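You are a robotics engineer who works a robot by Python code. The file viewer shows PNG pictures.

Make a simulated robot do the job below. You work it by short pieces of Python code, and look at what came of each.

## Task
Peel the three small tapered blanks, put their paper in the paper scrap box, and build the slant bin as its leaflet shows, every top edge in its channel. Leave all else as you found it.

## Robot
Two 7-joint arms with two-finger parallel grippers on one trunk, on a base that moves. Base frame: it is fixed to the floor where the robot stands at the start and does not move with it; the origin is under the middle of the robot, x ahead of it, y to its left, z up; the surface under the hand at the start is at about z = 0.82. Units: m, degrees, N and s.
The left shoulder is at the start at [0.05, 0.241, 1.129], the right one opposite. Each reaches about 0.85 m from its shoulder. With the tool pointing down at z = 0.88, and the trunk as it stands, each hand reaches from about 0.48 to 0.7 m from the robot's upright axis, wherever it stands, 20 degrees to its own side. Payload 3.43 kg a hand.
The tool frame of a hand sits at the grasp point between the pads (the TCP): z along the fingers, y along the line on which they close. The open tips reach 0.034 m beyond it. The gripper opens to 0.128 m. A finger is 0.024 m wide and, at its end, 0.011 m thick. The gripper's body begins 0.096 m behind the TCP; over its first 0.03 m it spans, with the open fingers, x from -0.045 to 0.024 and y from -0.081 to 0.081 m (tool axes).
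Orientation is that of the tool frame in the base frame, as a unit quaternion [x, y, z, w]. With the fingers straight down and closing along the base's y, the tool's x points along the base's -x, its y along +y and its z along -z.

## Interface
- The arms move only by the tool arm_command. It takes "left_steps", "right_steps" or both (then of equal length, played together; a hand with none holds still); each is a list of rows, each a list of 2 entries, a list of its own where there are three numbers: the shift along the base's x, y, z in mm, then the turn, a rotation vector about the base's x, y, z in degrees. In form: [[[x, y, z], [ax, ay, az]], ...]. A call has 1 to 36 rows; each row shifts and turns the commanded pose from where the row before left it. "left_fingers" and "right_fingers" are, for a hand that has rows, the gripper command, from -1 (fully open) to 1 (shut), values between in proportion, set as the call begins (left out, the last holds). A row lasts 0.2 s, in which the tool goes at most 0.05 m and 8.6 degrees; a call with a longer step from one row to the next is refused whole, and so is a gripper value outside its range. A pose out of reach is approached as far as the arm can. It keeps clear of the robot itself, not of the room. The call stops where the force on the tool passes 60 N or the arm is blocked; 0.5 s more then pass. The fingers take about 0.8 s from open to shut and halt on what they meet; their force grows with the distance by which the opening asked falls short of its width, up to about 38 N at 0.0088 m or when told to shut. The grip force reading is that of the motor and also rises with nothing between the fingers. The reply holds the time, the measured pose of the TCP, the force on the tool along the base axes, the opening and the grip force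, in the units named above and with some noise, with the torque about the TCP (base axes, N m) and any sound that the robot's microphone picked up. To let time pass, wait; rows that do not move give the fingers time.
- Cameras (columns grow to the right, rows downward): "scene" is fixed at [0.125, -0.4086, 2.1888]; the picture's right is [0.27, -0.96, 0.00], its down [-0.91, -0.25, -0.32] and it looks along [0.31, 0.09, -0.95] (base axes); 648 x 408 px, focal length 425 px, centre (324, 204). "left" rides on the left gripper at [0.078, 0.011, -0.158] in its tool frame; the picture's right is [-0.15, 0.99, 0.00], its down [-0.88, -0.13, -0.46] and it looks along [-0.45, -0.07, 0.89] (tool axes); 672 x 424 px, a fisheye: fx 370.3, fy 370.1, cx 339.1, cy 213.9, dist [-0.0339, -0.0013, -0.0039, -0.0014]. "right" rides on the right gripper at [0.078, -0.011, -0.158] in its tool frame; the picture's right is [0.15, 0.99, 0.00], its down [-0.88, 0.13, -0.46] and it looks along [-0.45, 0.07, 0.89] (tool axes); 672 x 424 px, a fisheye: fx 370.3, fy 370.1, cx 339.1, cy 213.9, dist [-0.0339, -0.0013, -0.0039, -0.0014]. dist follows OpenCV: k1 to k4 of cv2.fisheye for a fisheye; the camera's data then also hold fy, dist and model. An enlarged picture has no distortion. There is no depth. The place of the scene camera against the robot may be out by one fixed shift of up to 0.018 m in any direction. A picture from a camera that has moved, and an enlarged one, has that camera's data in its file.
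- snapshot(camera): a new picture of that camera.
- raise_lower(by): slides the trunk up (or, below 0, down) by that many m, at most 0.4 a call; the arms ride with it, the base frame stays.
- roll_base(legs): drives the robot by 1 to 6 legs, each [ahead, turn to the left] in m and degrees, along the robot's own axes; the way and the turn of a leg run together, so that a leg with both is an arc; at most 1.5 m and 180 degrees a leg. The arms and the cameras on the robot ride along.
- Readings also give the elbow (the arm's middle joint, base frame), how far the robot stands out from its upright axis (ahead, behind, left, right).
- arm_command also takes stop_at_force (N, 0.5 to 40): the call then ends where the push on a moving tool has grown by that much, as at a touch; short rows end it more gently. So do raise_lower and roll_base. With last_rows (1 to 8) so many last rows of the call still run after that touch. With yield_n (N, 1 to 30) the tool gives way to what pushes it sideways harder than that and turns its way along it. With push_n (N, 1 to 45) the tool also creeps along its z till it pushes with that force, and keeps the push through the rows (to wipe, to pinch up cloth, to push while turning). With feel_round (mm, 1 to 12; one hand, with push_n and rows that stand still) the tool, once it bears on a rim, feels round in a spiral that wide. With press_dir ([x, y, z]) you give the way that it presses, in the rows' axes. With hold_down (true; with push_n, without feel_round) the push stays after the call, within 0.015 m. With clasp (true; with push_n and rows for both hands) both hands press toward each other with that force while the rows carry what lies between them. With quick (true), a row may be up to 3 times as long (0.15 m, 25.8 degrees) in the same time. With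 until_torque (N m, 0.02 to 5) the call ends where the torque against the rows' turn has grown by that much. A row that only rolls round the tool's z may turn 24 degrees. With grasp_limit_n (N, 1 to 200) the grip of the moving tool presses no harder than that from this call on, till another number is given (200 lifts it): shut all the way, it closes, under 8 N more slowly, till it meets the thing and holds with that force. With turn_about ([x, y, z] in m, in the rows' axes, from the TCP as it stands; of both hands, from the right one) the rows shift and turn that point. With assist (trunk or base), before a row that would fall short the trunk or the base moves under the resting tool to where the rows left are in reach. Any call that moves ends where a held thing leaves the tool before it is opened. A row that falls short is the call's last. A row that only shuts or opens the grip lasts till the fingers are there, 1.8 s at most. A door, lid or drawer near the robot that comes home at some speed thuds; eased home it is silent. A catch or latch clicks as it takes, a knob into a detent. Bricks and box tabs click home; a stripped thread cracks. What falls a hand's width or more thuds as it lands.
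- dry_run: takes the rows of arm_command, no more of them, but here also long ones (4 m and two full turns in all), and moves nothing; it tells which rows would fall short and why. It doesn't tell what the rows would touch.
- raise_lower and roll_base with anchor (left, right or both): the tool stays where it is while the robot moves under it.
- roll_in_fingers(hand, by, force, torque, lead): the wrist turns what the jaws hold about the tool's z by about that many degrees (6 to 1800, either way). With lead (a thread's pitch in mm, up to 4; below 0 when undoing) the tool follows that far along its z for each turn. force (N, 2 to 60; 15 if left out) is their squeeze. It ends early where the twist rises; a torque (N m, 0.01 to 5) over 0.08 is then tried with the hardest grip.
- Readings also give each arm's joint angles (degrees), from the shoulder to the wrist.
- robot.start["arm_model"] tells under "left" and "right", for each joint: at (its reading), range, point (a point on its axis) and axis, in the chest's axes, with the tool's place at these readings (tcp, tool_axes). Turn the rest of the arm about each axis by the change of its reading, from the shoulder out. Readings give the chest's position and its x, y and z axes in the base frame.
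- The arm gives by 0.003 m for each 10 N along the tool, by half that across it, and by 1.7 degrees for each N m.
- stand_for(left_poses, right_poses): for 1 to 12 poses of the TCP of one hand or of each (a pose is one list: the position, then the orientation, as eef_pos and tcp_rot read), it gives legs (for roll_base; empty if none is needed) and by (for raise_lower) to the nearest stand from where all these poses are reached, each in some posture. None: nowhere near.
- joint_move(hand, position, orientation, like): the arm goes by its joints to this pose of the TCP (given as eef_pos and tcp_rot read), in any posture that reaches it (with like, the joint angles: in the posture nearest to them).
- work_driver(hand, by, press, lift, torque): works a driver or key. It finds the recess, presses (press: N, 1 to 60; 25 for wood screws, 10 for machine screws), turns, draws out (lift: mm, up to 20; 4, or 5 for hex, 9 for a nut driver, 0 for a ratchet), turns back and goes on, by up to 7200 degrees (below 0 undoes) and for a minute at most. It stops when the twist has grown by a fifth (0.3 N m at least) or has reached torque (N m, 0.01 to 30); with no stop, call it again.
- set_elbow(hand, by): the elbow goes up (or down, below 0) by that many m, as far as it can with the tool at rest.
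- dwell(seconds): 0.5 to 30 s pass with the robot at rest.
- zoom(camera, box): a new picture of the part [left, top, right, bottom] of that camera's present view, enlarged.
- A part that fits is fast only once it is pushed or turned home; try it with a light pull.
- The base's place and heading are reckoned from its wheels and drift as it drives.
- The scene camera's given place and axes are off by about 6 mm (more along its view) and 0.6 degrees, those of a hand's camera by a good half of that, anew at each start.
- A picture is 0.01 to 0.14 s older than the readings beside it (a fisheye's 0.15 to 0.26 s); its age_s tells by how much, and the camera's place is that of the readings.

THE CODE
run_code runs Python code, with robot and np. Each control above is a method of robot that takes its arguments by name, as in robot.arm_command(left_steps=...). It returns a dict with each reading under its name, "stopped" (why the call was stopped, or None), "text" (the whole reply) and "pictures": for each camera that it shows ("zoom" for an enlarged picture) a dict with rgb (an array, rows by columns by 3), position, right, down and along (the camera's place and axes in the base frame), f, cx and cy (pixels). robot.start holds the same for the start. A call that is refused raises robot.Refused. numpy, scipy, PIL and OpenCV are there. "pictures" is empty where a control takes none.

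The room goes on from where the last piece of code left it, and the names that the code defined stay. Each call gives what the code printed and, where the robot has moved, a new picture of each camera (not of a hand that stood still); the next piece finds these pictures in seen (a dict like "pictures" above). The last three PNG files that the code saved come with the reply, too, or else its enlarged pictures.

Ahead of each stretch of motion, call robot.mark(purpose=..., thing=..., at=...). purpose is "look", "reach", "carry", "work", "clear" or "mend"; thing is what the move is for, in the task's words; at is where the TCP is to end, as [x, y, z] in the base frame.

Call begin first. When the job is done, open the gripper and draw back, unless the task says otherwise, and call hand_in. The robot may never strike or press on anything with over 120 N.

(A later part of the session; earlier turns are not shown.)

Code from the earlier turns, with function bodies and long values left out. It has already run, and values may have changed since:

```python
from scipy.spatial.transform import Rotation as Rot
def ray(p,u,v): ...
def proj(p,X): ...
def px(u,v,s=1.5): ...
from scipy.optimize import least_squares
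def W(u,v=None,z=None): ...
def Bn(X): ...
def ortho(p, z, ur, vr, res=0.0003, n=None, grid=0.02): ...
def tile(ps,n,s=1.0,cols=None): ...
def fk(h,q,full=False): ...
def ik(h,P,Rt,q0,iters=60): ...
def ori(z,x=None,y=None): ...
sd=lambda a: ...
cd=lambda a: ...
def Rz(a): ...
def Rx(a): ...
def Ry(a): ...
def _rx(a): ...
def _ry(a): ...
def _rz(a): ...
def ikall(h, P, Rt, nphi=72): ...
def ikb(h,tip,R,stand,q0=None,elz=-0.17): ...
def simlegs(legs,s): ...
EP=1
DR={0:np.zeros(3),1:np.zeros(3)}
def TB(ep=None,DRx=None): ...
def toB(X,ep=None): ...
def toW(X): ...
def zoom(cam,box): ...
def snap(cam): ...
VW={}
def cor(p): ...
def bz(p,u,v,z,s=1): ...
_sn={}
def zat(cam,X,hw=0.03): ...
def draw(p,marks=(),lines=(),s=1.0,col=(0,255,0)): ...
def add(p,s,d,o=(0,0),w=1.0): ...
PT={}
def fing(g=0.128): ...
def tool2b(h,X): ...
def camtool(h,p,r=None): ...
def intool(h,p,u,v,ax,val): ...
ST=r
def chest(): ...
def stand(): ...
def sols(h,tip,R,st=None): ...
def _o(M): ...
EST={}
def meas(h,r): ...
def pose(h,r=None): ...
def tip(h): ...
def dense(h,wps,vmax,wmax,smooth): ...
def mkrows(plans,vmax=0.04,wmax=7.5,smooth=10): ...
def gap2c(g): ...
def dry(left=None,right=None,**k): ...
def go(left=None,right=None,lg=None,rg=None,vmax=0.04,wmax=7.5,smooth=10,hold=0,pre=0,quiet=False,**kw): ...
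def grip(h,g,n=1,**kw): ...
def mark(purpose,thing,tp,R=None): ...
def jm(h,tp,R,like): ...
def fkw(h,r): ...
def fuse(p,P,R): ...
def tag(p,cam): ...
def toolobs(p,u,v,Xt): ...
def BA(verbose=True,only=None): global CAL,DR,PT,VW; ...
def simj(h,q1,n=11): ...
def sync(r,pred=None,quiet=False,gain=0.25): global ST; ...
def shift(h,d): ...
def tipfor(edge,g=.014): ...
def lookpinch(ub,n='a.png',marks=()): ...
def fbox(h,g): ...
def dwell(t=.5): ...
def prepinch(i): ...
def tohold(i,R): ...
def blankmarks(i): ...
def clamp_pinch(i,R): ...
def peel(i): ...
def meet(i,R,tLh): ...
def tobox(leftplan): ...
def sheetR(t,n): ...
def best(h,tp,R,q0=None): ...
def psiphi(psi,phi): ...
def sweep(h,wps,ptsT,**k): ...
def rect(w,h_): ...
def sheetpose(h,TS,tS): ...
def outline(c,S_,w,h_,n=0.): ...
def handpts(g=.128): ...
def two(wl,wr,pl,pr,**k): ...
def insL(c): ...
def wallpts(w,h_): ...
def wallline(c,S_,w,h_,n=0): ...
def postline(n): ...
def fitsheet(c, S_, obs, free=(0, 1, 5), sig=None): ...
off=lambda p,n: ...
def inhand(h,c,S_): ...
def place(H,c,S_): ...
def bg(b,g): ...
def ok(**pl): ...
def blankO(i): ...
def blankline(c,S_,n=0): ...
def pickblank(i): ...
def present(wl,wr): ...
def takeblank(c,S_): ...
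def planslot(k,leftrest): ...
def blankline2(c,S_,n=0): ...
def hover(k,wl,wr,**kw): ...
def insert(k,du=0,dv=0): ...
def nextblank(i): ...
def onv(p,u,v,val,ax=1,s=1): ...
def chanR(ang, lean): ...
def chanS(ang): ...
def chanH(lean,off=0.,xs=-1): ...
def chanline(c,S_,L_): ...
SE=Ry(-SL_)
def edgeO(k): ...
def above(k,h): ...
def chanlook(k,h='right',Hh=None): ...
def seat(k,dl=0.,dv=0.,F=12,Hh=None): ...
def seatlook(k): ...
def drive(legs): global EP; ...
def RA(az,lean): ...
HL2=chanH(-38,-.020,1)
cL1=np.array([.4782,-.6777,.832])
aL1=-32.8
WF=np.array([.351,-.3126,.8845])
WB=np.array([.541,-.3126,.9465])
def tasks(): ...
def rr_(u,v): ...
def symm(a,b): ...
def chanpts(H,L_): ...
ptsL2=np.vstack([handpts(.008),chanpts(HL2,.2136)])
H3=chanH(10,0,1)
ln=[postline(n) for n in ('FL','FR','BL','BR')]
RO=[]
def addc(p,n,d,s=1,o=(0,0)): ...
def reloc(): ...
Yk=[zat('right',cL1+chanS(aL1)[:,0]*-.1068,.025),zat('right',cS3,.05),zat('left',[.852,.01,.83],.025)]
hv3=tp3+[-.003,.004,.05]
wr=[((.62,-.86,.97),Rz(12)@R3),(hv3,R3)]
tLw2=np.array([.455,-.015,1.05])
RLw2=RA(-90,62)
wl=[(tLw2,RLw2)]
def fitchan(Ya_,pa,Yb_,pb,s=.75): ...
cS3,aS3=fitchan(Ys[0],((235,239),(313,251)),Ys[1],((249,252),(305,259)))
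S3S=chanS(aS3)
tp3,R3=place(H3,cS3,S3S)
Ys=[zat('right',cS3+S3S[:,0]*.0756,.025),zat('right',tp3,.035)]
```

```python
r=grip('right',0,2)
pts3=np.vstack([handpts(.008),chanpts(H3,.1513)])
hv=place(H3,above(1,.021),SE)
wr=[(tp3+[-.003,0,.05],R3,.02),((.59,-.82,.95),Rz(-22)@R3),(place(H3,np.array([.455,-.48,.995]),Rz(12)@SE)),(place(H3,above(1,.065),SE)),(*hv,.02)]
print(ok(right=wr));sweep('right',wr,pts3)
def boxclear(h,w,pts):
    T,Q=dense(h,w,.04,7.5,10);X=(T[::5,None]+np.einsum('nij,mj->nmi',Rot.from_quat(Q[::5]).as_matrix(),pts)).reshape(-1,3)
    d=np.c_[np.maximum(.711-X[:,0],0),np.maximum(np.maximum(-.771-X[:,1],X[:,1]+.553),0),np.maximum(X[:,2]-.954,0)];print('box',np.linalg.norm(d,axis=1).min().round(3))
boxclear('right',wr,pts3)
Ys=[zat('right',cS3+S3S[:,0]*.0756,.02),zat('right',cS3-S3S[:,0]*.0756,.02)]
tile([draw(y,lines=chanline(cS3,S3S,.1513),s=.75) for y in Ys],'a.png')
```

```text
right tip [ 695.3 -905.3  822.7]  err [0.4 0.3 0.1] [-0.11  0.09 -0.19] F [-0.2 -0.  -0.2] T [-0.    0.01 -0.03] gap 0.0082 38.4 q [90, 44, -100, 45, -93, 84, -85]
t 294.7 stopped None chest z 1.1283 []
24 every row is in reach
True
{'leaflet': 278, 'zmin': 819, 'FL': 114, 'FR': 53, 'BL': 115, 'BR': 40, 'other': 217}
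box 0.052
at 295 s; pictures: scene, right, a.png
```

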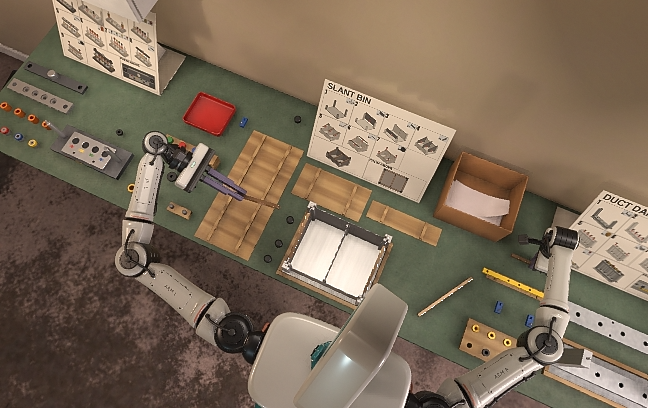

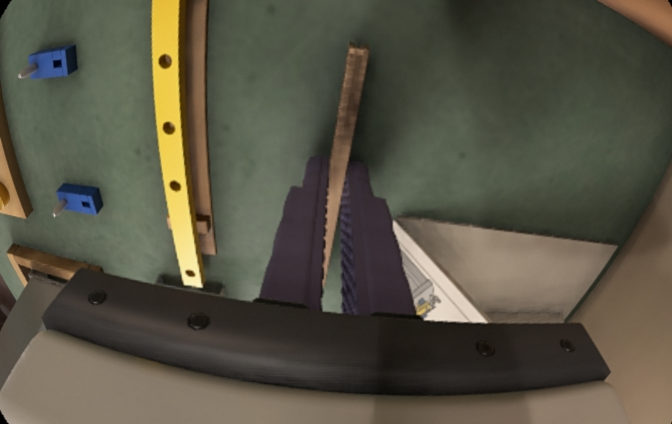

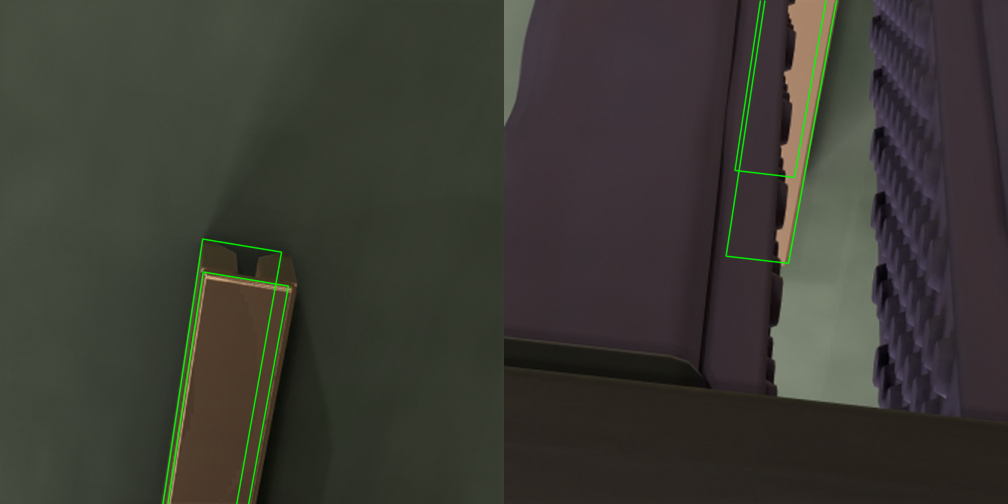

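```python
mark('carry','third short channel',*hv)
r=go(right=wr,hold=2)
c,S_,ln=chanlook(1,Hh=H3)
Ys=[zat('left',edgeO(1)+[.070,0,.03],.022),zat('left',edgeO(1)+[-.070,0,-.012],.022),zat('right',edgeO(1)+SE[:,0]*.0764,.022)]
tile([draw(y,lines=ln,s=.75) for y in Ys],'a.png')
```

```text
right tip [ 442.4 -312.5  927. ]  err [ 1.1  0.4 -0.6] [-0.05  0.02 -0.14] F [-0.   0.3 -0.2] T [ 0.01 -0.01  0.01] gap 0.0082 37.5 q [111, -5, -97, 95, -77, 81, 101]
t 300.1 stopped None chest z 1.1306 []
at 300 s; pictures: scene, right, a.png
```

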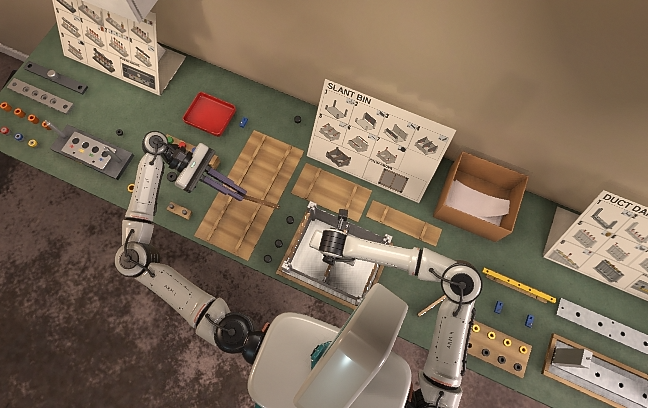

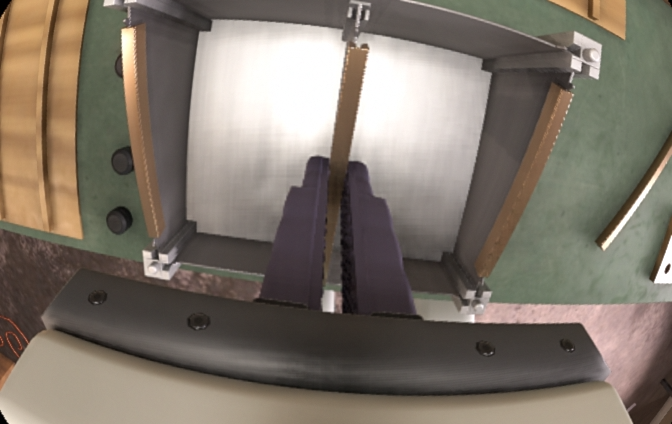

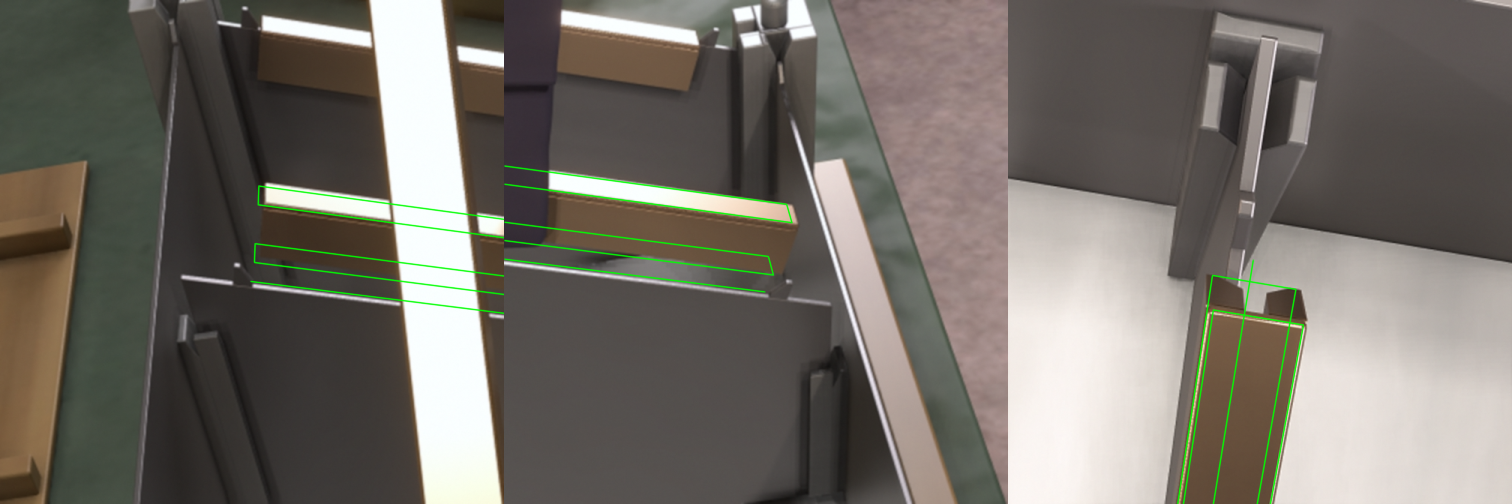

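```python
pl=[postline(n) for n in ('FL','FR','BL','BR')]
Yp=[zat('right',PT['sBR'],.02),zat('right',PT['sFL'],.02),zat('right',PT['sFR'],.02),zat('right',edgeO(1)+SE[:,0]*.083,.014)]
tile([draw(y,lines=pl+ln,s=1) for y in Yp],'a.png',cols=2)
for y,n in zip(Yp,('BR','FL','FR')): print(n,{k:proj(cor(y),PT[n+'_'+k])[0].round().tolist() for k in ('nl','nr','fr','fl')})
```

```text
BR {'nl': [80.0, 484.0], 'nr': [255.0, 514.0], 'fr': [343.0, 302.0], 'fl': [161.0, 269.0]}
FL {'nl': [284.0, 366.0], 'nr': [501.0, 391.0], 'fr': [497.0, 203.0], 'fl': [273.0, 175.0]}
FR {'nl': [173.0, 355.0], 'nr': [363.0, 375.0], 'fr': [421.0, 205.0], 'fl': [225.0, 182.0]}
at 300 s; pictures: a.png
```

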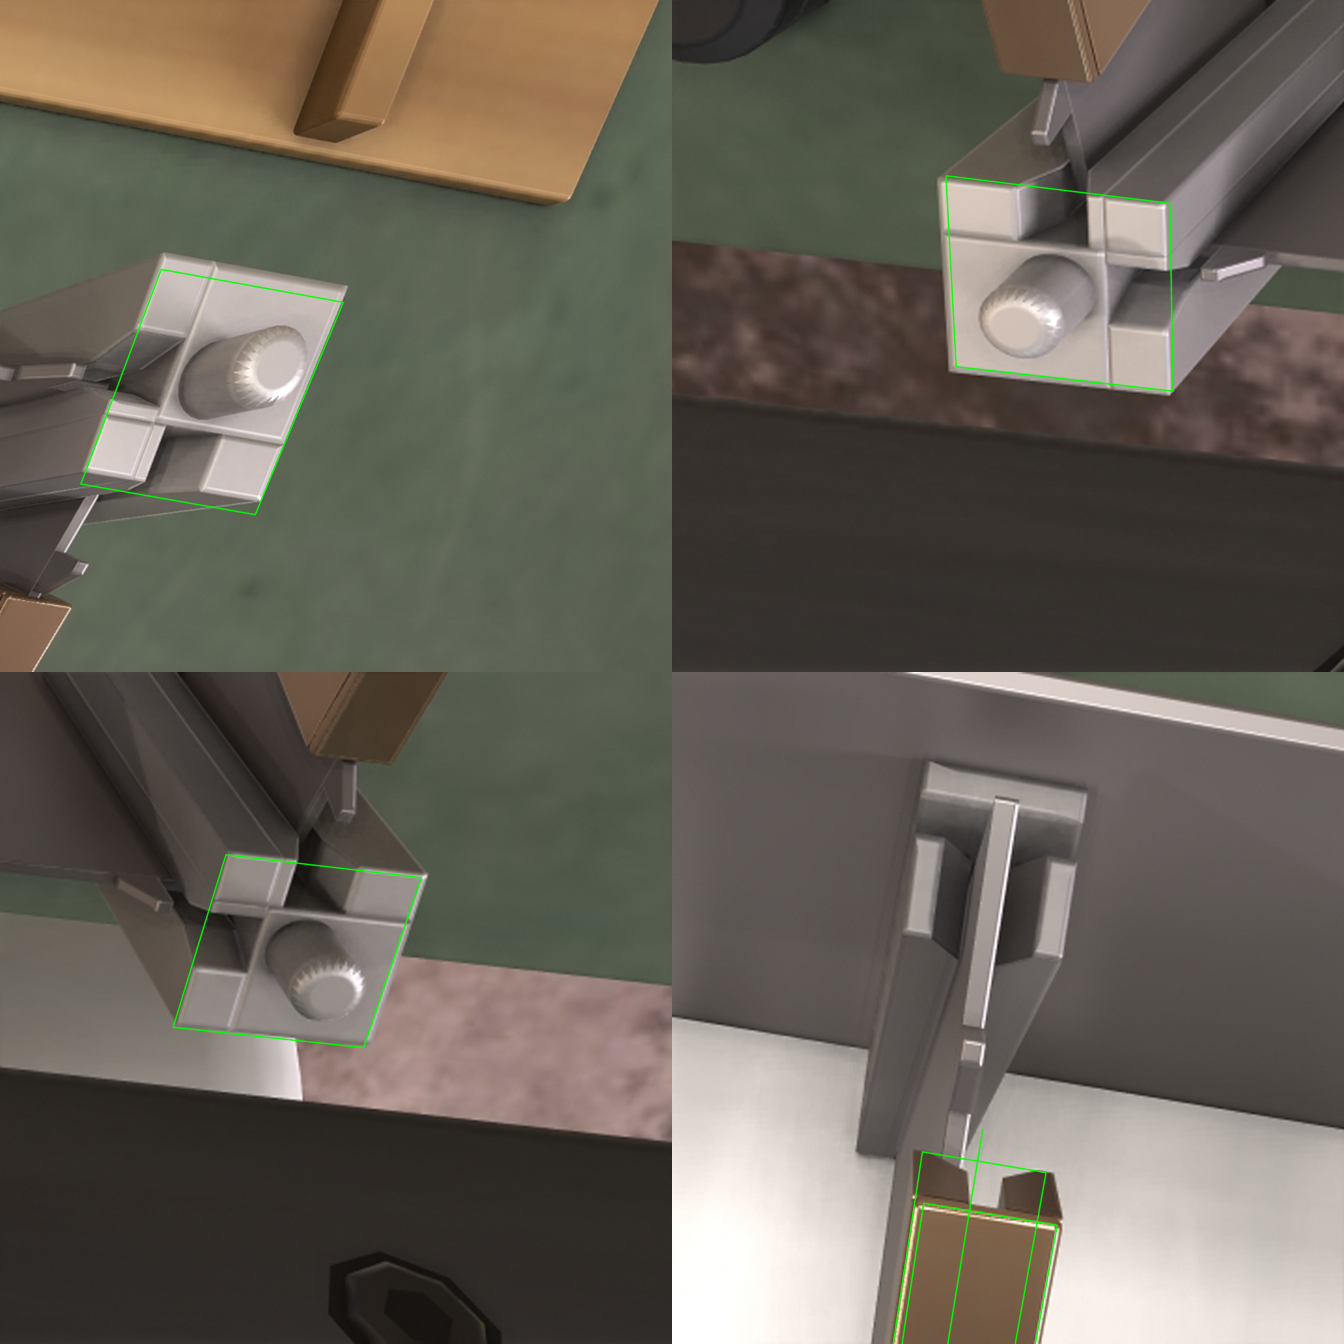

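```python
def fitview(obs):
    v=obs[0][0]['view']
    def res(x,raw=False):
        VW[v]=x.copy();E_=[]
        for p,X,u,w_ in obs:
            o,d=ray(cor(p),u,w_);w=X-o;E_.append(w-d*(w@d))
        return np.linalg.norm(E_,axis=1)*1000 if raw else np.r_[np.ravel(E_)/.0003,x/np.array([.001]*3+[.003]*3)]
    s=least_squares(res,np.zeros(6),x_scale=1e-3);print(v,res(s.x,True).round(1),(s.x[:3]*1000).round(1),np.degrees(s.x[3:]).round(2))
def pobs(p,n,d,o=(0,0),s=1): return [(p,PT[n+'_'+k],*px(u-o[0],v-o[1],s)) for k,(u,v) in d.items()]
def absorb(h):
    # move the fitted view offset into the hand's pose estimate
    v=(h,ST['clock']);p=snap(h);q1=cor(p);k=VW.pop(v);q0=cor(p)
    M=lambda q:np.stack([q['right'],q['down'],q['along']],1);dR=M(q1)@M(q0).T
    P,R=pose(h);t0=tip(h);P2=q1['position']+dR@(P-q0['position']);Rb,t=TB()
    EST[h]=(Rb.T@(P2-t),Rb.T@dR@R);_sn.clear();print('tip moved by',((tip(h)-t0)*1000).round(1),Rot.from_matrix(dR).as_rotvec(degrees=True).round(2))
fitview(pobs(Yp[0],'BR',dict(nl=(85,472),nr=(260,501),fr=(348,286),fl=(163,253)))+pobs(Yp[1],'FL',dict(nl=(949,371),nr=(1171,395),fr=(1171,203),fl=(939,178)),(672,0))+pobs(Yp[2],'FR',dict(nl=(176,1026),nr=(367,1046),fr=(427,874),fl=(226,853)),(0,672)))
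print('blank edge',bz(Yp[3],961,441,.9396),bz(Yp[3],335,128,.9457),'wall',bz(Yp[3],500,38,.9465))
absorb('right')
c,S_,ln=chanlook(1,Hh=H3);print(((c-edgeO(1))@SE*1000).round(1),Rot.from_matrix(S_@SE.T).as_rotvec(degrees=True).round(2))
Yq=[zat('right',edgeO(1)+SE[:,0]*.083,.014),zat('right',edgeO(1)-SE[:,0]*.083,.02)]
tile([draw(y,lines=pl+ln,s=1) for y in Yq],'a.png',cols=2)
```

```text
('right', 300.1) [0.2 0.2 0.2 0.3 0.2 0.3 0.6 0.1 0.2 0.2 0.1 0.4] [0.7 0.4 1. ] [ 0.04 -0.12  0.17]
blank edge [ 524.8 -355.7  939.6] [ 534.8 -311.6  945.7] wall [ 540.7 -320.7  946.5]
tip moved by [-0.5 -0.5 -0.8] [ 0.06 -0.03 -0.2 ]
[-0.5 -0.4 20.2] [ 0.04 -0.03 -0.28]
at 300 s; pictures: a.png
```

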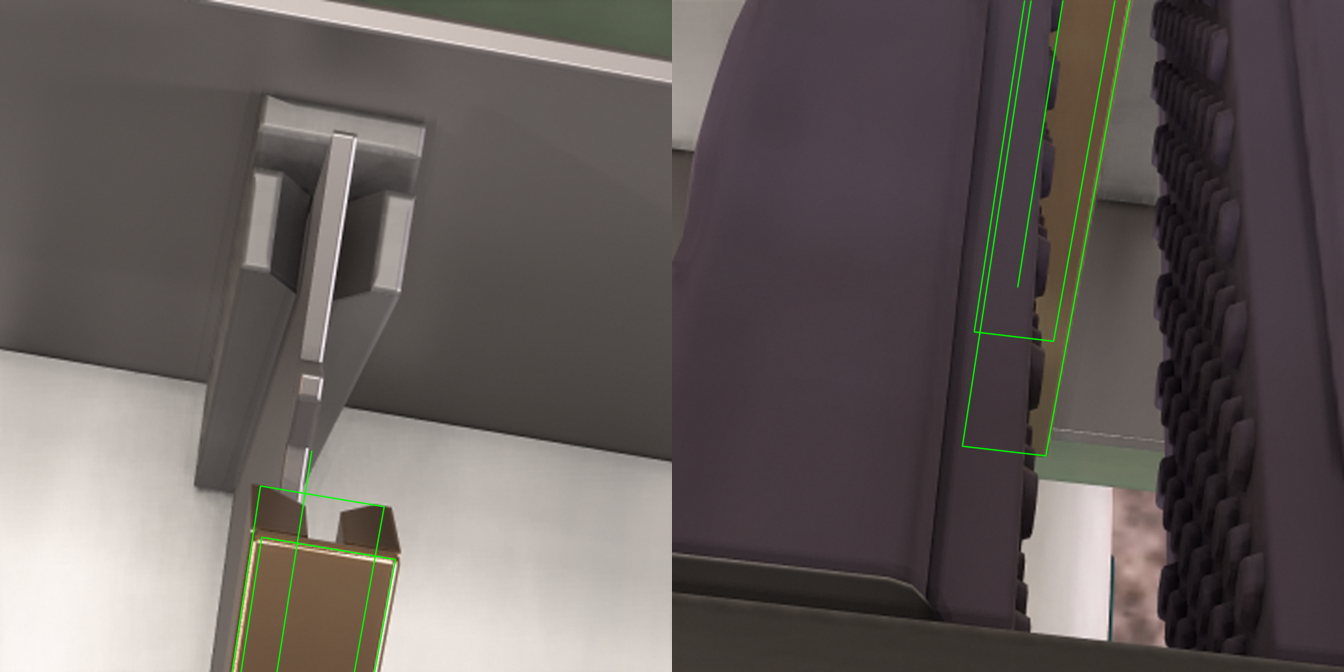

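```python
mark('work','third short channel',*place(H3,edgeO(1),SE))
r=seat(1,dl=.0003,dv=.0010,F=12,Hh=H3)
seatlook(1)
```

```text
right tip [ 450.6 -311.5  903.4]  err [1.  0.6 3.8] [-0.09  0.09  0.38] F [-1.1 -1.9  4.2] T [-0.01  0.07  0.02] gap 0.0082 37.7 q [109, -5, -99, 94, -79, 80, 100]
t 301.9 stopped None chest z 1.1307 ['heard: snap']
height over seat [ 0.8  1.1 -4.2]
at 302 s; pictures: scene, right, a.png
```

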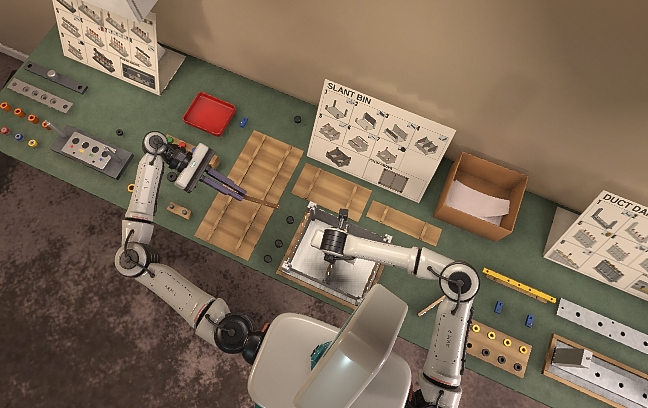

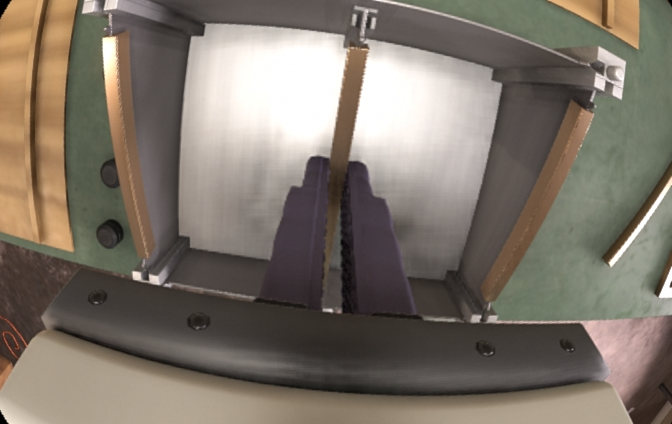

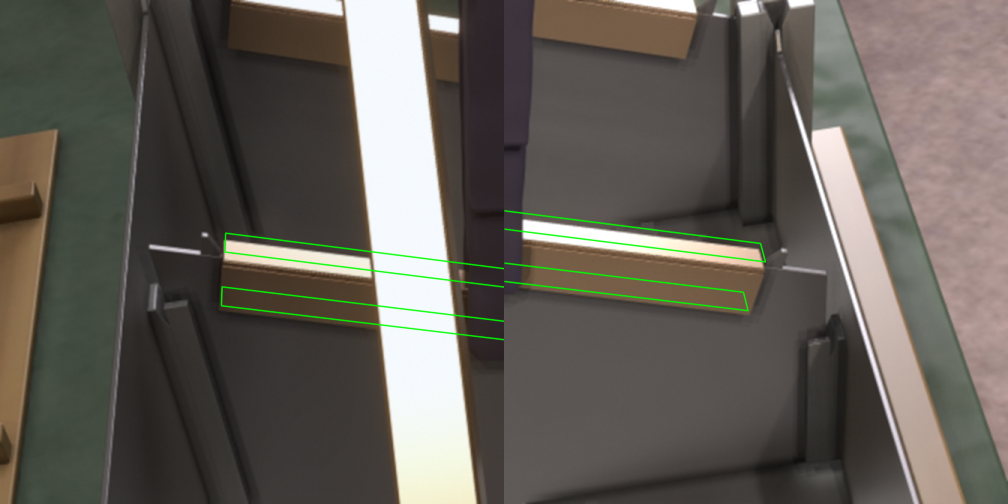

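```python
for lean in (0,-6,-12):
    H1=chanH(lean,-.024,1)
    for nm,(tp,R) in (('pick',place(H1,cL1,chanS(aL1))),('hov',place(H1,cL1+[0,0,.06],chanS(aL1))),('put',place(H1,WF,chanS(90))),('hov',place(H1,WF+[0,0,.06],chanS(90)))):
        b=best('right',tp,R);print(lean,nm,None if b is None else (b[:7].round(),b[7:10].round(2),b[10].round()))
H1=chanH(-5,-.024,1);S1S=chanS(aL1);tp1,R1_=place(H1,cL1,S1S);hv1=tp1+[0,0,.055]
shift('right',[.7,.4,2.8])
t0=tip('right');R0=pose('right')[1]
wr=[(t0+SE[:,2]*.04,R0,.02),((.44,-.43,1.0),Rz(-8)@R0),((.455,-.60,.97),Rz(8)@R1_),(hv1,R1_)]
SWB=chanS(-90);hvB=place(HL2,WB+[0,0,.021],SWB)
wl=[((.50,-.12,1.04),RA(-90,50)),place(HL2,WB+[0,.02,.06],SWB),(*hvB,.02)]
print(ok(left=wl,right=wr));sweep('right',wr,handpts(.026));sweep('left',wl,ptsL2);two(wl,wr,ptsL2,handpts(.026))
```

```text
0 pick (array([  64.,   63.,  -69.,  127., -101.,   95.,   97.]), array([ 0.2 , -0.51, -0.06]), np.float64(17.0))
0 hov (array([ 95.,  65., -92., 127., -86.,  91.,  99.]), array([ 0.2 , -0.51,  0.01]), np.float64(17.0))
0 put (array([ 92.,  -2., -89., 109., -88.,  90.,  25.]), array([ 0.36, -0.21,  0.01]), np.float64(21.0))
0 hov (array([108.,  -2., -90., 107., -73.,  84.,  22.]), array([ 0.34, -0.21,  0.1 ]), np.float64(21.0))
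-6 pick (array([  62.,   62.,  -68.,  132., -107.,   97.,  102.]), array([ 0.2 , -0.51, -0.07]), np.float64(12.0))
-6 hov (array([ 74.,  62., -68., 132., -96., 102., 104.]), array([ 0.21, -0.51, -0.04]), np.float64(12.0))
-6 put (array([ 94.,   3., -90., 115., -89.,  83.,  25.]), array([ 0.36, -0.24,  0.02]), np.float64(26.0))
-6 hov (array([111.,   3., -92., 113., -73.,  76.,  22.]), array([ 0.34, -0.24,  0.11]), np.float64(26.0))
-12 pick (array([  61.,   60.,  -69.,  136., -114.,  101.,  107.]), array([ 0.2 , -0.5 , -0.08]), np.float64(8.0))
-12 hov (array([  73.,   60.,  -67.,  137., -102.,  105.,  108.]), array([ 0.22, -0.5 , -0.04]), np.float64(7.0))
-12 put (array([ 87.,   8., -86., 120., -96.,  84.,  26.]), array([ 0.36, -0.26, -0.02]), np.float64(24.0))
-12 hov (array([ 96.,   7., -81., 118., -85.,  85.,  25.]), array([ 0.36, -0.26,  0.03]), np.float64(26.0))
15 every row is in reach
True
{'leaflet': 328, 'zmin': 877, 'FL': 126, 'FR': 109, 'BL': 110, 'BR': 87, 'other': 215}
{'leaflet': 226, 'zmin': 955, 'FL': 168, 'FR': 187, 'BL': 3, 'BR': 7, 'other': 81}
hand to hand [96, 92, 73, 60, 76, 98, 118, 130, 142, 157, 169, 168, 172, 173]
at 302 s; pictures: scene
```

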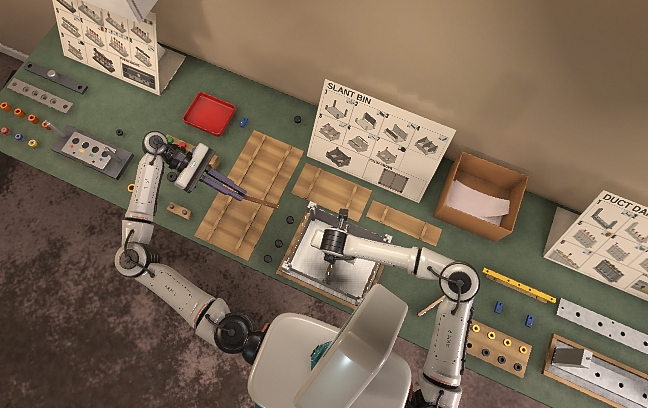

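```python
wl=[((.475,-.05,1.045),RA(-90,57),.012),((.525,-.20,1.035),RA(-90,44)),place(HL2,WB+[0,.002,.065],SWB),(*hvB,.02)]
print(ok(left=wl,right=wr));sweep('left',wl,ptsL2);two(wl,wr,ptsL2,handpts(.026))
mark('clear','third short channel',wr[0][0],R0)
grip('right',.026)
mark('carry','long channel for the back wall',*hvB)
r=go(left=wl,right=wr,hold=2)
c,S_=sheetpose('left',*HL2);ln=chanline(c,S_,.2136)+[[WB+[0,s*.1076,0] for s in (1,-1)]]
Yp=[zat('left',WB+[0,-.113,.005],.024),zat('left',WB+[-.03,0,0],.04),zat('left',PT['sFR'],.02),zat('left',PT['sFL'],.02)]
tile([draw(y,lines=pl+ln,s=1) for y in Yp],'a.png',cols=2)
for y,n in zip((Yp[0],Yp[2],Yp[3]),('BR','FR','FL')): print(n,{k:proj(cor(y),PT[n+'_'+k])[0].round().tolist() for k in ('nl','nr','fr','fl')})
```

```text
15 every row is in reach
True
{'leaflet': 226, 'zmin': 955, 'FL': 168, 'FR': 187, 'BL': 7, 'BR': 7, 'other': 83}
hand to hand [96, 94, 88, 88, 113, 128, 135, 141, 146, 154, 156, 160, 170, 173]
right tip [ 451.3 -311.1  906.2]  err [ 0.1  0.  -0. ] [-0.04  0.04  0.19] F [-0.2  0.1 -0.1] T [ 0.02  0.   -0.01] gap 0.0262 0.1 q [109, -5, -99, 94, -79, 80, 100]
t 303.1 stopped None chest z 1.1306 []
left tip [ 541.  -292.4  963.5]  err [0.2 0.8 0.2] [-0.21  0.08 -0.11] F [-0.1 -0.4 -0.3] T [ 0.05  0.02 -0.02] gap 0.0083 37.9 q [93, 54, -86, 100, -58, 70, -51]
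right tip [ 458.  -664.8  875.6]  err [-0.1 -0.4 -3.9] [-0.14  0.12  0.14] F [ 0.2 -0.4 -0.1] T [-0.02 -0.02  0.  ] gap 0.0262 0.1 q [108, 63, -107, 131, -90, 85, 103]
t 306.6 stopped None chest z 1.131 []
BR {'nl': [451.0, 218.0], 'nr': [426.0, 21.0], 'fr': [200.0, 60.0], 'fl': [223.0, 256.0]}
FR {'nl': [400.0, 478.0], 'nr': [352.0, 313.0], 'fr': [155.0, 346.0], 'fl': [199.0, 511.0]}
FL {'nl': [387.0, 412.0], 'nr': [323.0, 183.0], 'fr': [94.0, 207.0], 'fl': [153.0, 436.0]}
at 307 s; pictures: scene, right, left, a.png
```

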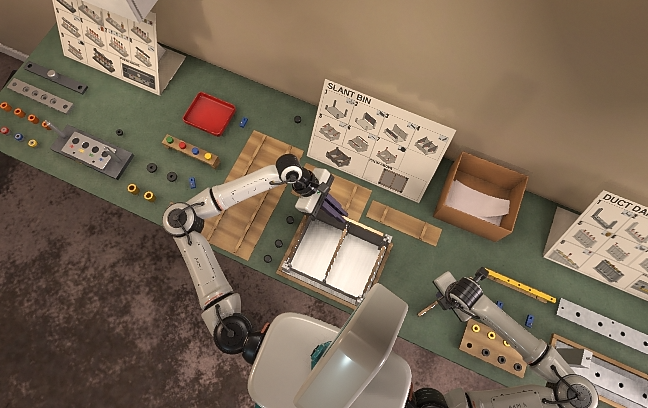

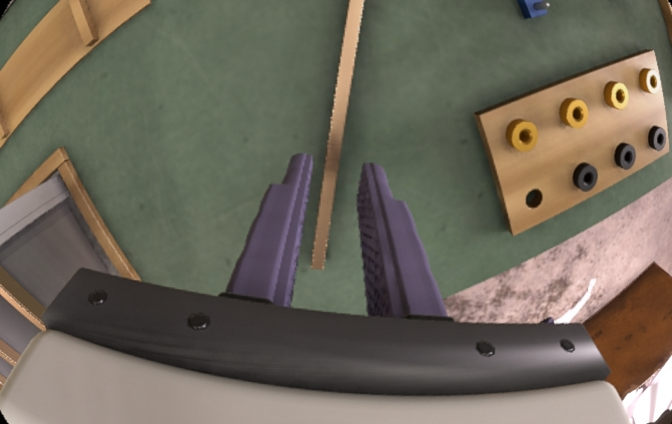

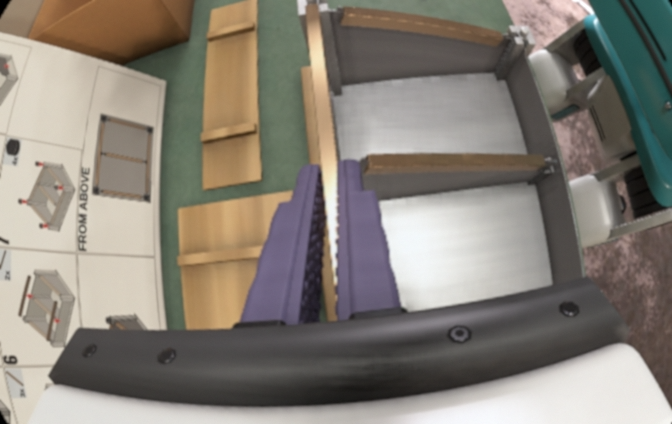

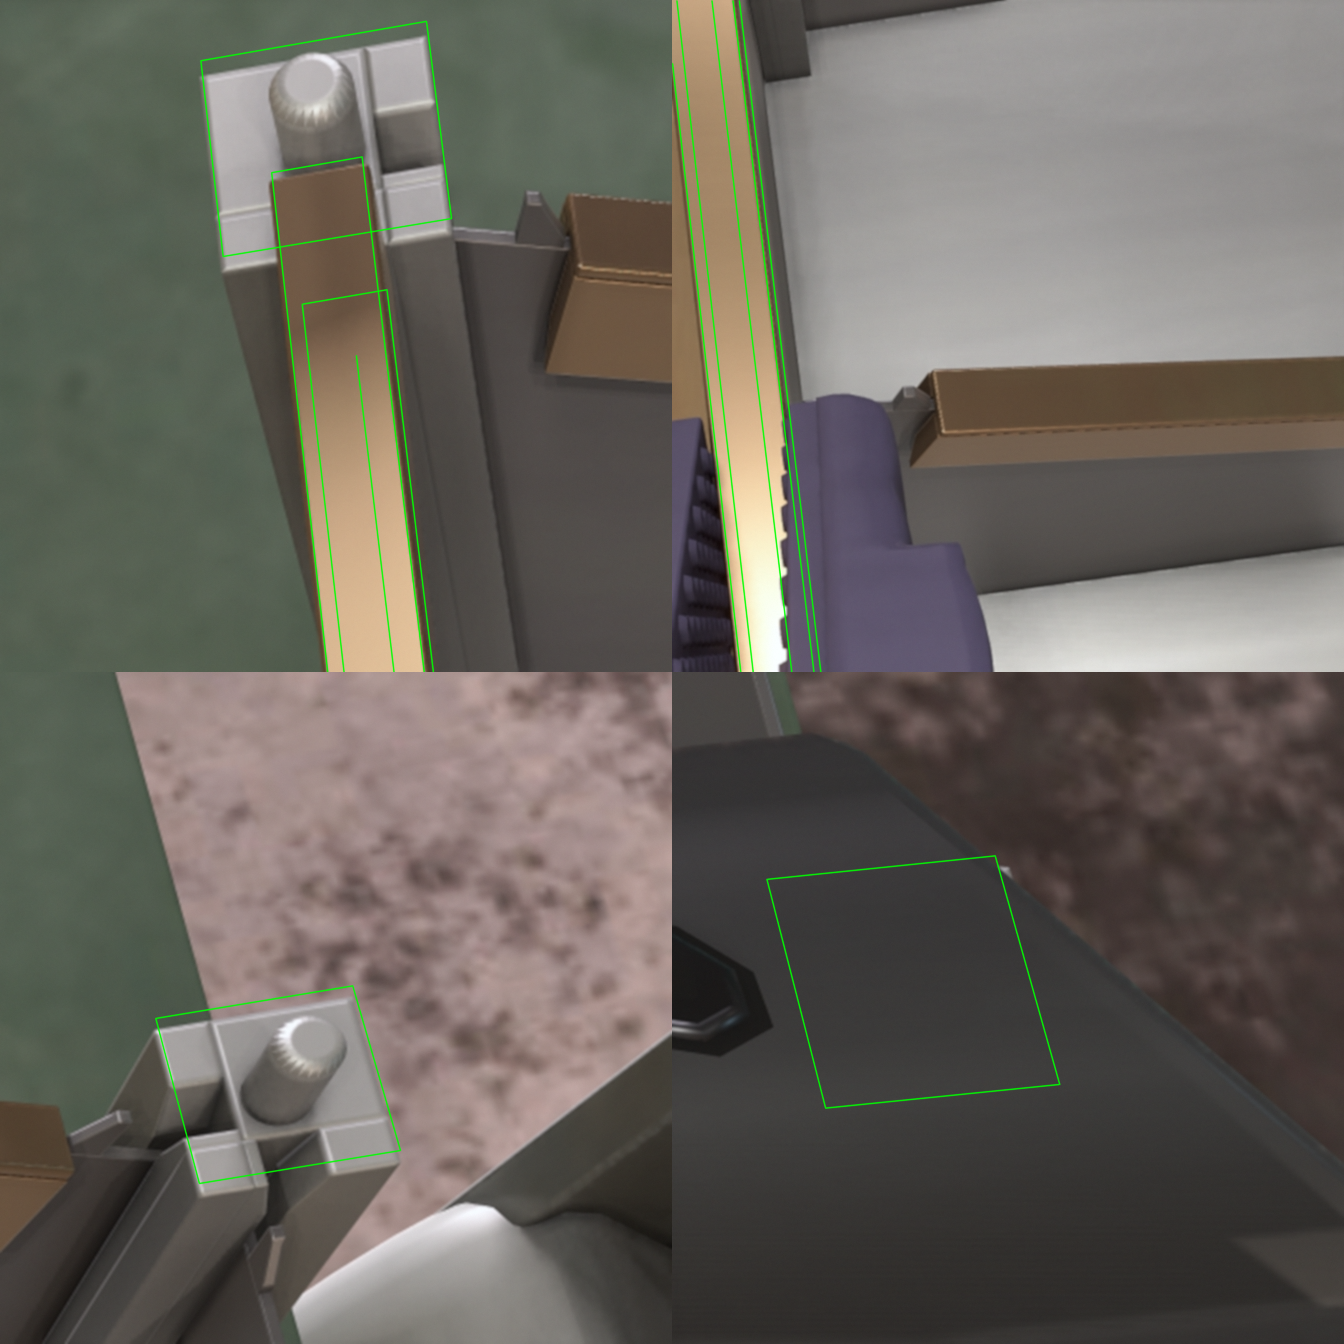

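```python
shift('right',[0,0,-2.6])
fitview(pobs(Yp[0],'BR',dict(nl=(451,233),nr=(426,37),fr=(200,76),fl=(223,273)))+pobs(Yp[2],'FR',dict(nl=(400,1163),nr=(352,998),fr=(157,1031),fl=(200,1196)),(0,672))+pobs(Yp[3],'FL',dict(nr=(1011,868)),(672,672)))
absorb('left')
c,S_=sheetpose('left',*HL2);print((c-WB)*1000,Rot.from_matrix(S_@SWB.T).as_rotvec(degrees=True).round(2))
ln=chanline(c,S_,.2136)+[[WB+[0,s*.1076,0] for s in (1,-1)]]
Yq=[zat('left',WB+[0,-.113,.005],.024),zat('scene',WB+[0,-.10,0],.04),zat('scene',WB+[0,.10,0],.04),zat('left',WB+[0,.06,0],.03)]
print('far end',bz(Yq[0],270,181,c[2]+.002),bz(Yq[0],369,164,c[2]+.002))
tile([draw(y,lines=pl+ln,s=1) for y in Yq],'a.png',cols=2)
```

```text
('left', 306.6) [0.1 0.  0.1 0.1 0.1 0.1 0.2 0.1 0.3] [-0.2 -0.5  0.6] [ 0.24 -0.03  0.1 ]
tip moved by [ 0.1 -1.4 -0.3] [-0.23 -0.02 -0.11]
[ 0.0891 -1.2675 20.9485] [-0.34  0.01 -0.17]
far end [ 545.1 -419.7  969.4] [ 536.3 -419.6  969.4]
at 307 s; pictures: a.png
```

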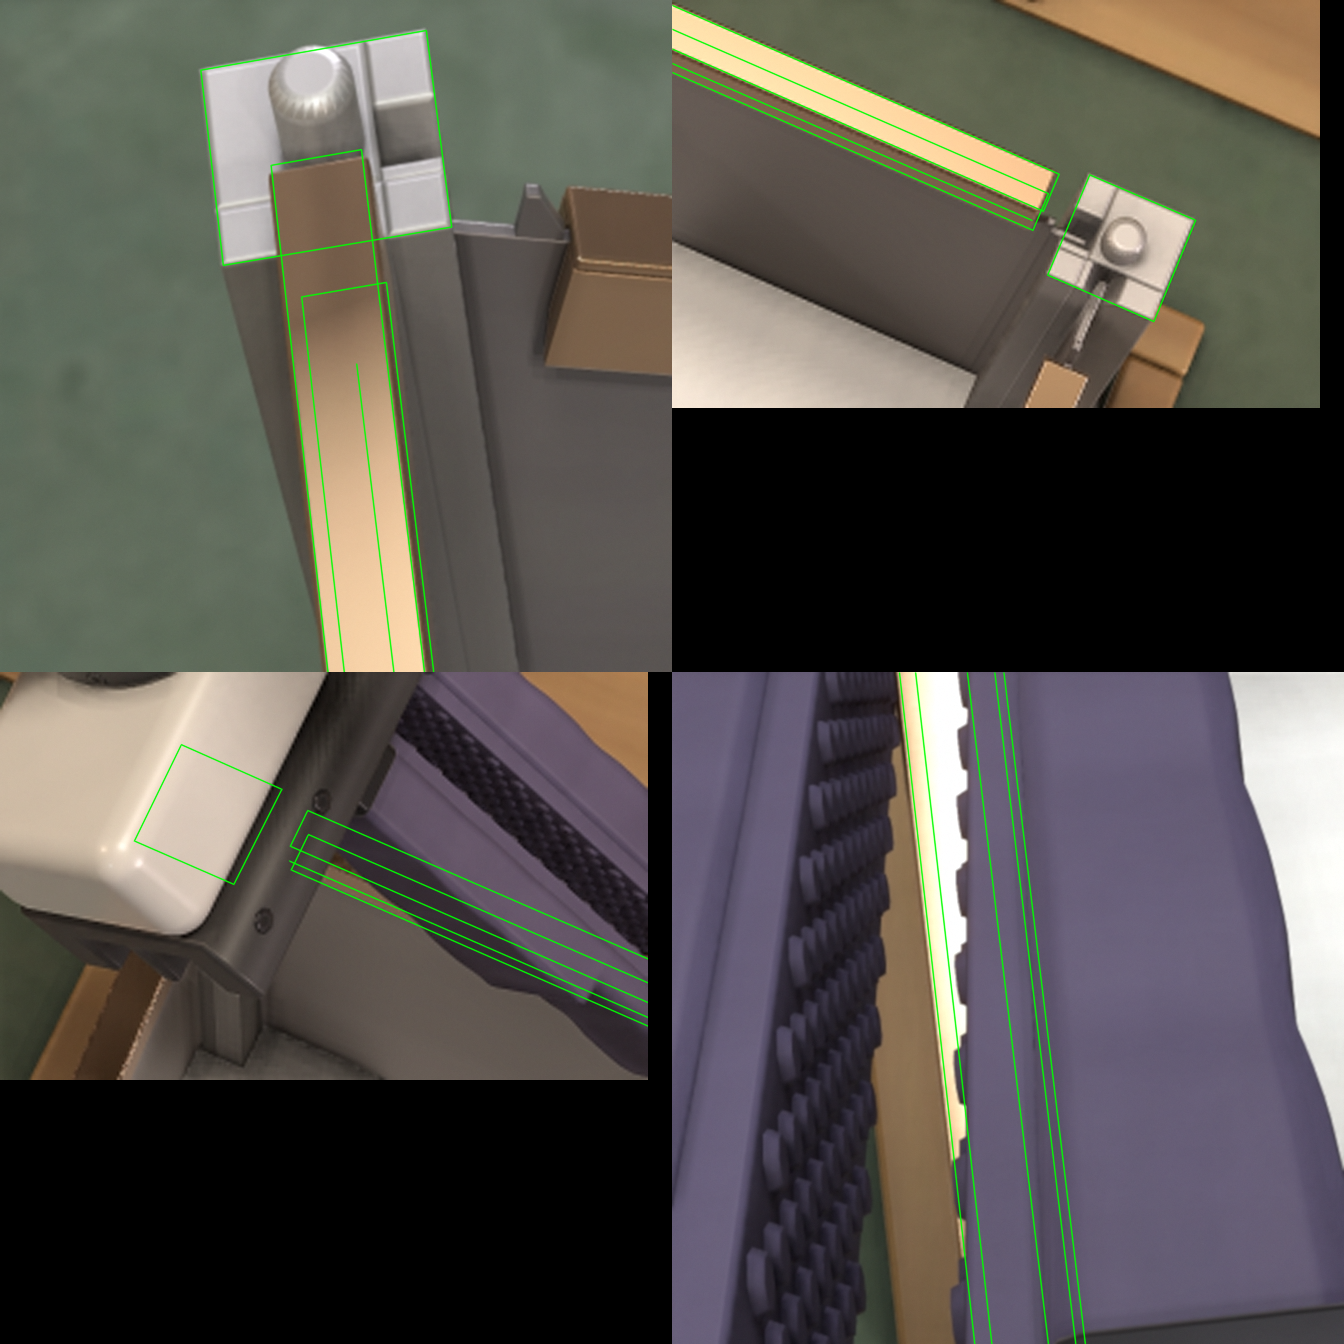

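```python
def seatwall(h,H,W_,S0,d,F=12,deep=-.005):
    r=go(**{h:[place(H,W_+d+[0,0,.015],S0),place(H,W_+d+[0,0,deep],S0)]},vmax=.004,smooth=2,stop_at_force=F)
    c,S_=sheetpose(h,*H);print('over seat',((c-W_)*1000).round(1));return r
mark('work','long channel on the back wall',*place(HL2,WB,SWB))
r=seatwall('left',HL2,WB,SWB,np.array([0,-.0009,0]))
ln=chanline(WB,SWB,.2136)
Yq=[zat('left',WB+[0,-.105,0],.03),zat('scene',WB+[0,-.07,0],.07)]
tile([draw(y,lines=pl+ln,s=1) for y in Yq],'a.png',cols=2)
```

```text
left tip [ 541.9 -291.5  941.9]  err [0.8 2.  4.5] [-0.06  0.1   0.43] F [-0.7  2.   6.9] T [-0.06  0.03 -0.11] gap 0.0083 38.3 q [91, 54, -87, 100, -60, 68, -52]
t 308.4 stopped None chest z 1.1301 ['heard: snap']
over seat [ 1.   1.1 -0.4]
at 308 s; pictures: scene, left, a.png
```

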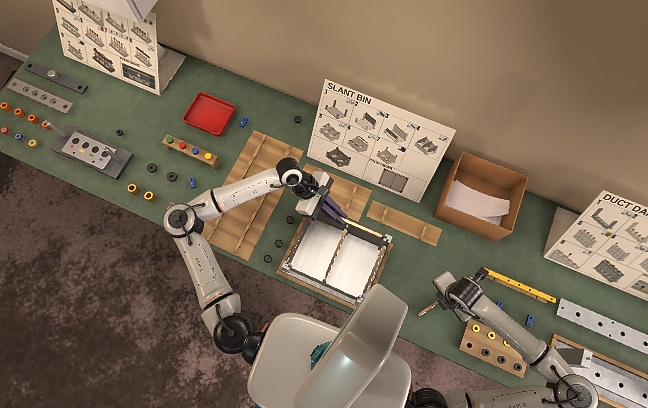

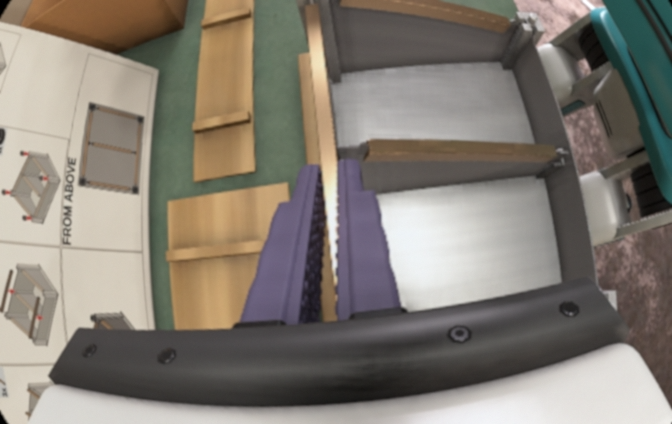

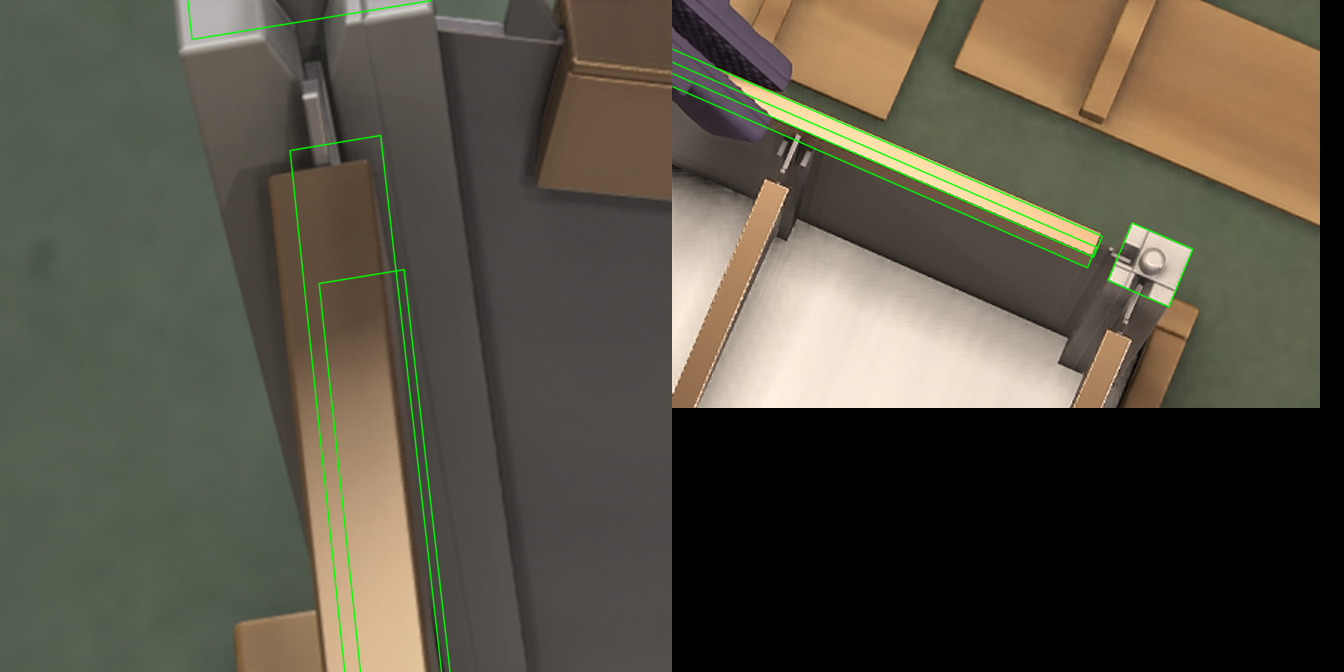

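```python
Ys=[zat('right',cL1+S1S[:,0]*.06,.025),zat('right',cL1-S1S[:,0]*.1068,.025),zat('scene',cL1,.12)]
tile([draw(y,lines=chanline(cL1,S1S,.2136),s=.75) for y in Ys],'a.png')
CAP={1:np.array([.3524,-.1153,.819]),2:np.array([.412,-.1256,.819]),3:np.array([.4995,-.1243,.819]),4:np.array([.853,.017,.819])}
STUD={n:np.r_[np.mean([PT[n+'_'+k][:2] for k in ('nl','nr','fr','fl')],0),PT[n+'_nl'][2]] for n in ('FL','FR','BL','BR')};print(STUD)
def tryq(h,tp,R):
    b=best(h,tp,R);return None if b is None else (b[:7].round().astype(int).tolist(),int(b[10]))
for az,lean in ((0,45),(-8,42),(-8,36)): print('cap4',az,lean,tryq('left',CAP[4]+[0,0,.01],RA(az,lean)))
for az in (-10,-45,-90): print('BR',az,tryq('left',STUD['BR']+[0,0,.01],RA(az,42)),'BL',tryq('left',STUD['BL']+[0,0,.01],RA(az,42)))
for az,lean in ((-90,20),(-90,30),(-120,25),(-150,20),(-180,15),(-90,0)):
    print(az,lean,[(n,tryq('left',X+[0,0,.01],RA(az,lean))) for n,X in (('c1',CAP[1]),('FL',STUD['FL']),('c2',CAP[2]),('FR',STUD['FR']))])
```

```text
{'FL': array([ 0.3509, -0.1876,  0.8938]), 'FR': array([ 0.351 , -0.4377,  0.8939]), 'BL': array([ 0.5409, -0.1875,  0.9538]), 'BR': array([ 0.541 , -0.4377,  0.9538])}
cap4 0 45 ([64, 32, -43, 41, -124, 47, -6], 38)
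cap4 -8 42 ([68, 23, -18, 25, -134, 54, -31], 22)
cap4 -8 36 None
BR -10 ([102, 15, -92, 123, -122, 89, 97], 20) BL ([43, 57, -28, 141, -125, 94, 46], 3)
BR -45 ([68, 29, -61, 125, -123, 83, 38], 18) BL ([34, 67, -17, 125, -93, 74, -4], 19)
BR -90 ([73, 31, -61, 100, -81, 75, -30], 39) BL ([94, 65, -89, 91, -49, 78, -69], 36)
-90 20 [('c1', ([-20, 67, 21, 132, -89, 94, -59], 12)), ('FL', ([19, 66, -4, 140, -79, 102, -35], 3)), ('c2', ([17, 75, -19, 122, -86, 85, -57], 21)), ('FR', ([148, 6, -133, 133, 145, -19, 157], 10))]
-90 30 [('c1', ([-31, 67, 30, 125, -80, 88, -69], 18)), ('FL', ([-3, 68, 15, 136, -74, 94, -46], 7)), ('c2', ([3, 78, -8, 116, -76, 79, -68], 27)), ('FR', ([142, 16, -136, 138, 129, -11, 163], 5))]
-120 25 [('c1', ([33, 84, -41, 121, -73, 85, -91], 23)), ('FL', ([45, 72, -36, 129, -69, 98, -68], 15)), ('c2', ([97, 74, -109, 110, -67, 78, -93], 34)), ('FR', ([66, 23, -63, 124, -88, 94, -27], 20))]
-150 20 [('c1', ([94, 76, -104, 121, -75, 87, -110], 22)), ('FL', ([99, 67, -94, 126, -65, 92, -93], 17)), ('c2', ([107, 63, -120, 109, -68, 81, -114], 26)), ('FR', ([92, 18, -87, 113, -70, 82, -59], 30))]
-180 15 [('c1', ([88, 72, -96, 127, -84, 93, -128], 17)), ('FL', ([95, 59, -88, 129, -70, 99, -112], 14)), ('c2', ([103, 60, -114, 114, -78, 86, -133], 28)), ('FR', ([107, 9, -99, 108, -61, 79, -89], 32))]
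-90 0 [('c1', ([19, 71, -21, 141, -102, 103, -37], 2)), ('FL', ([61, 58, -47, 143, -85, 112, -13], 0)), ('c2', ([61, 70, -65, 130, -99, 94, -36], 14)), ('FR', ([101, 8, -89, 120, -80, 87, 18], 24))]
at 308 s; pictures: a.png
```

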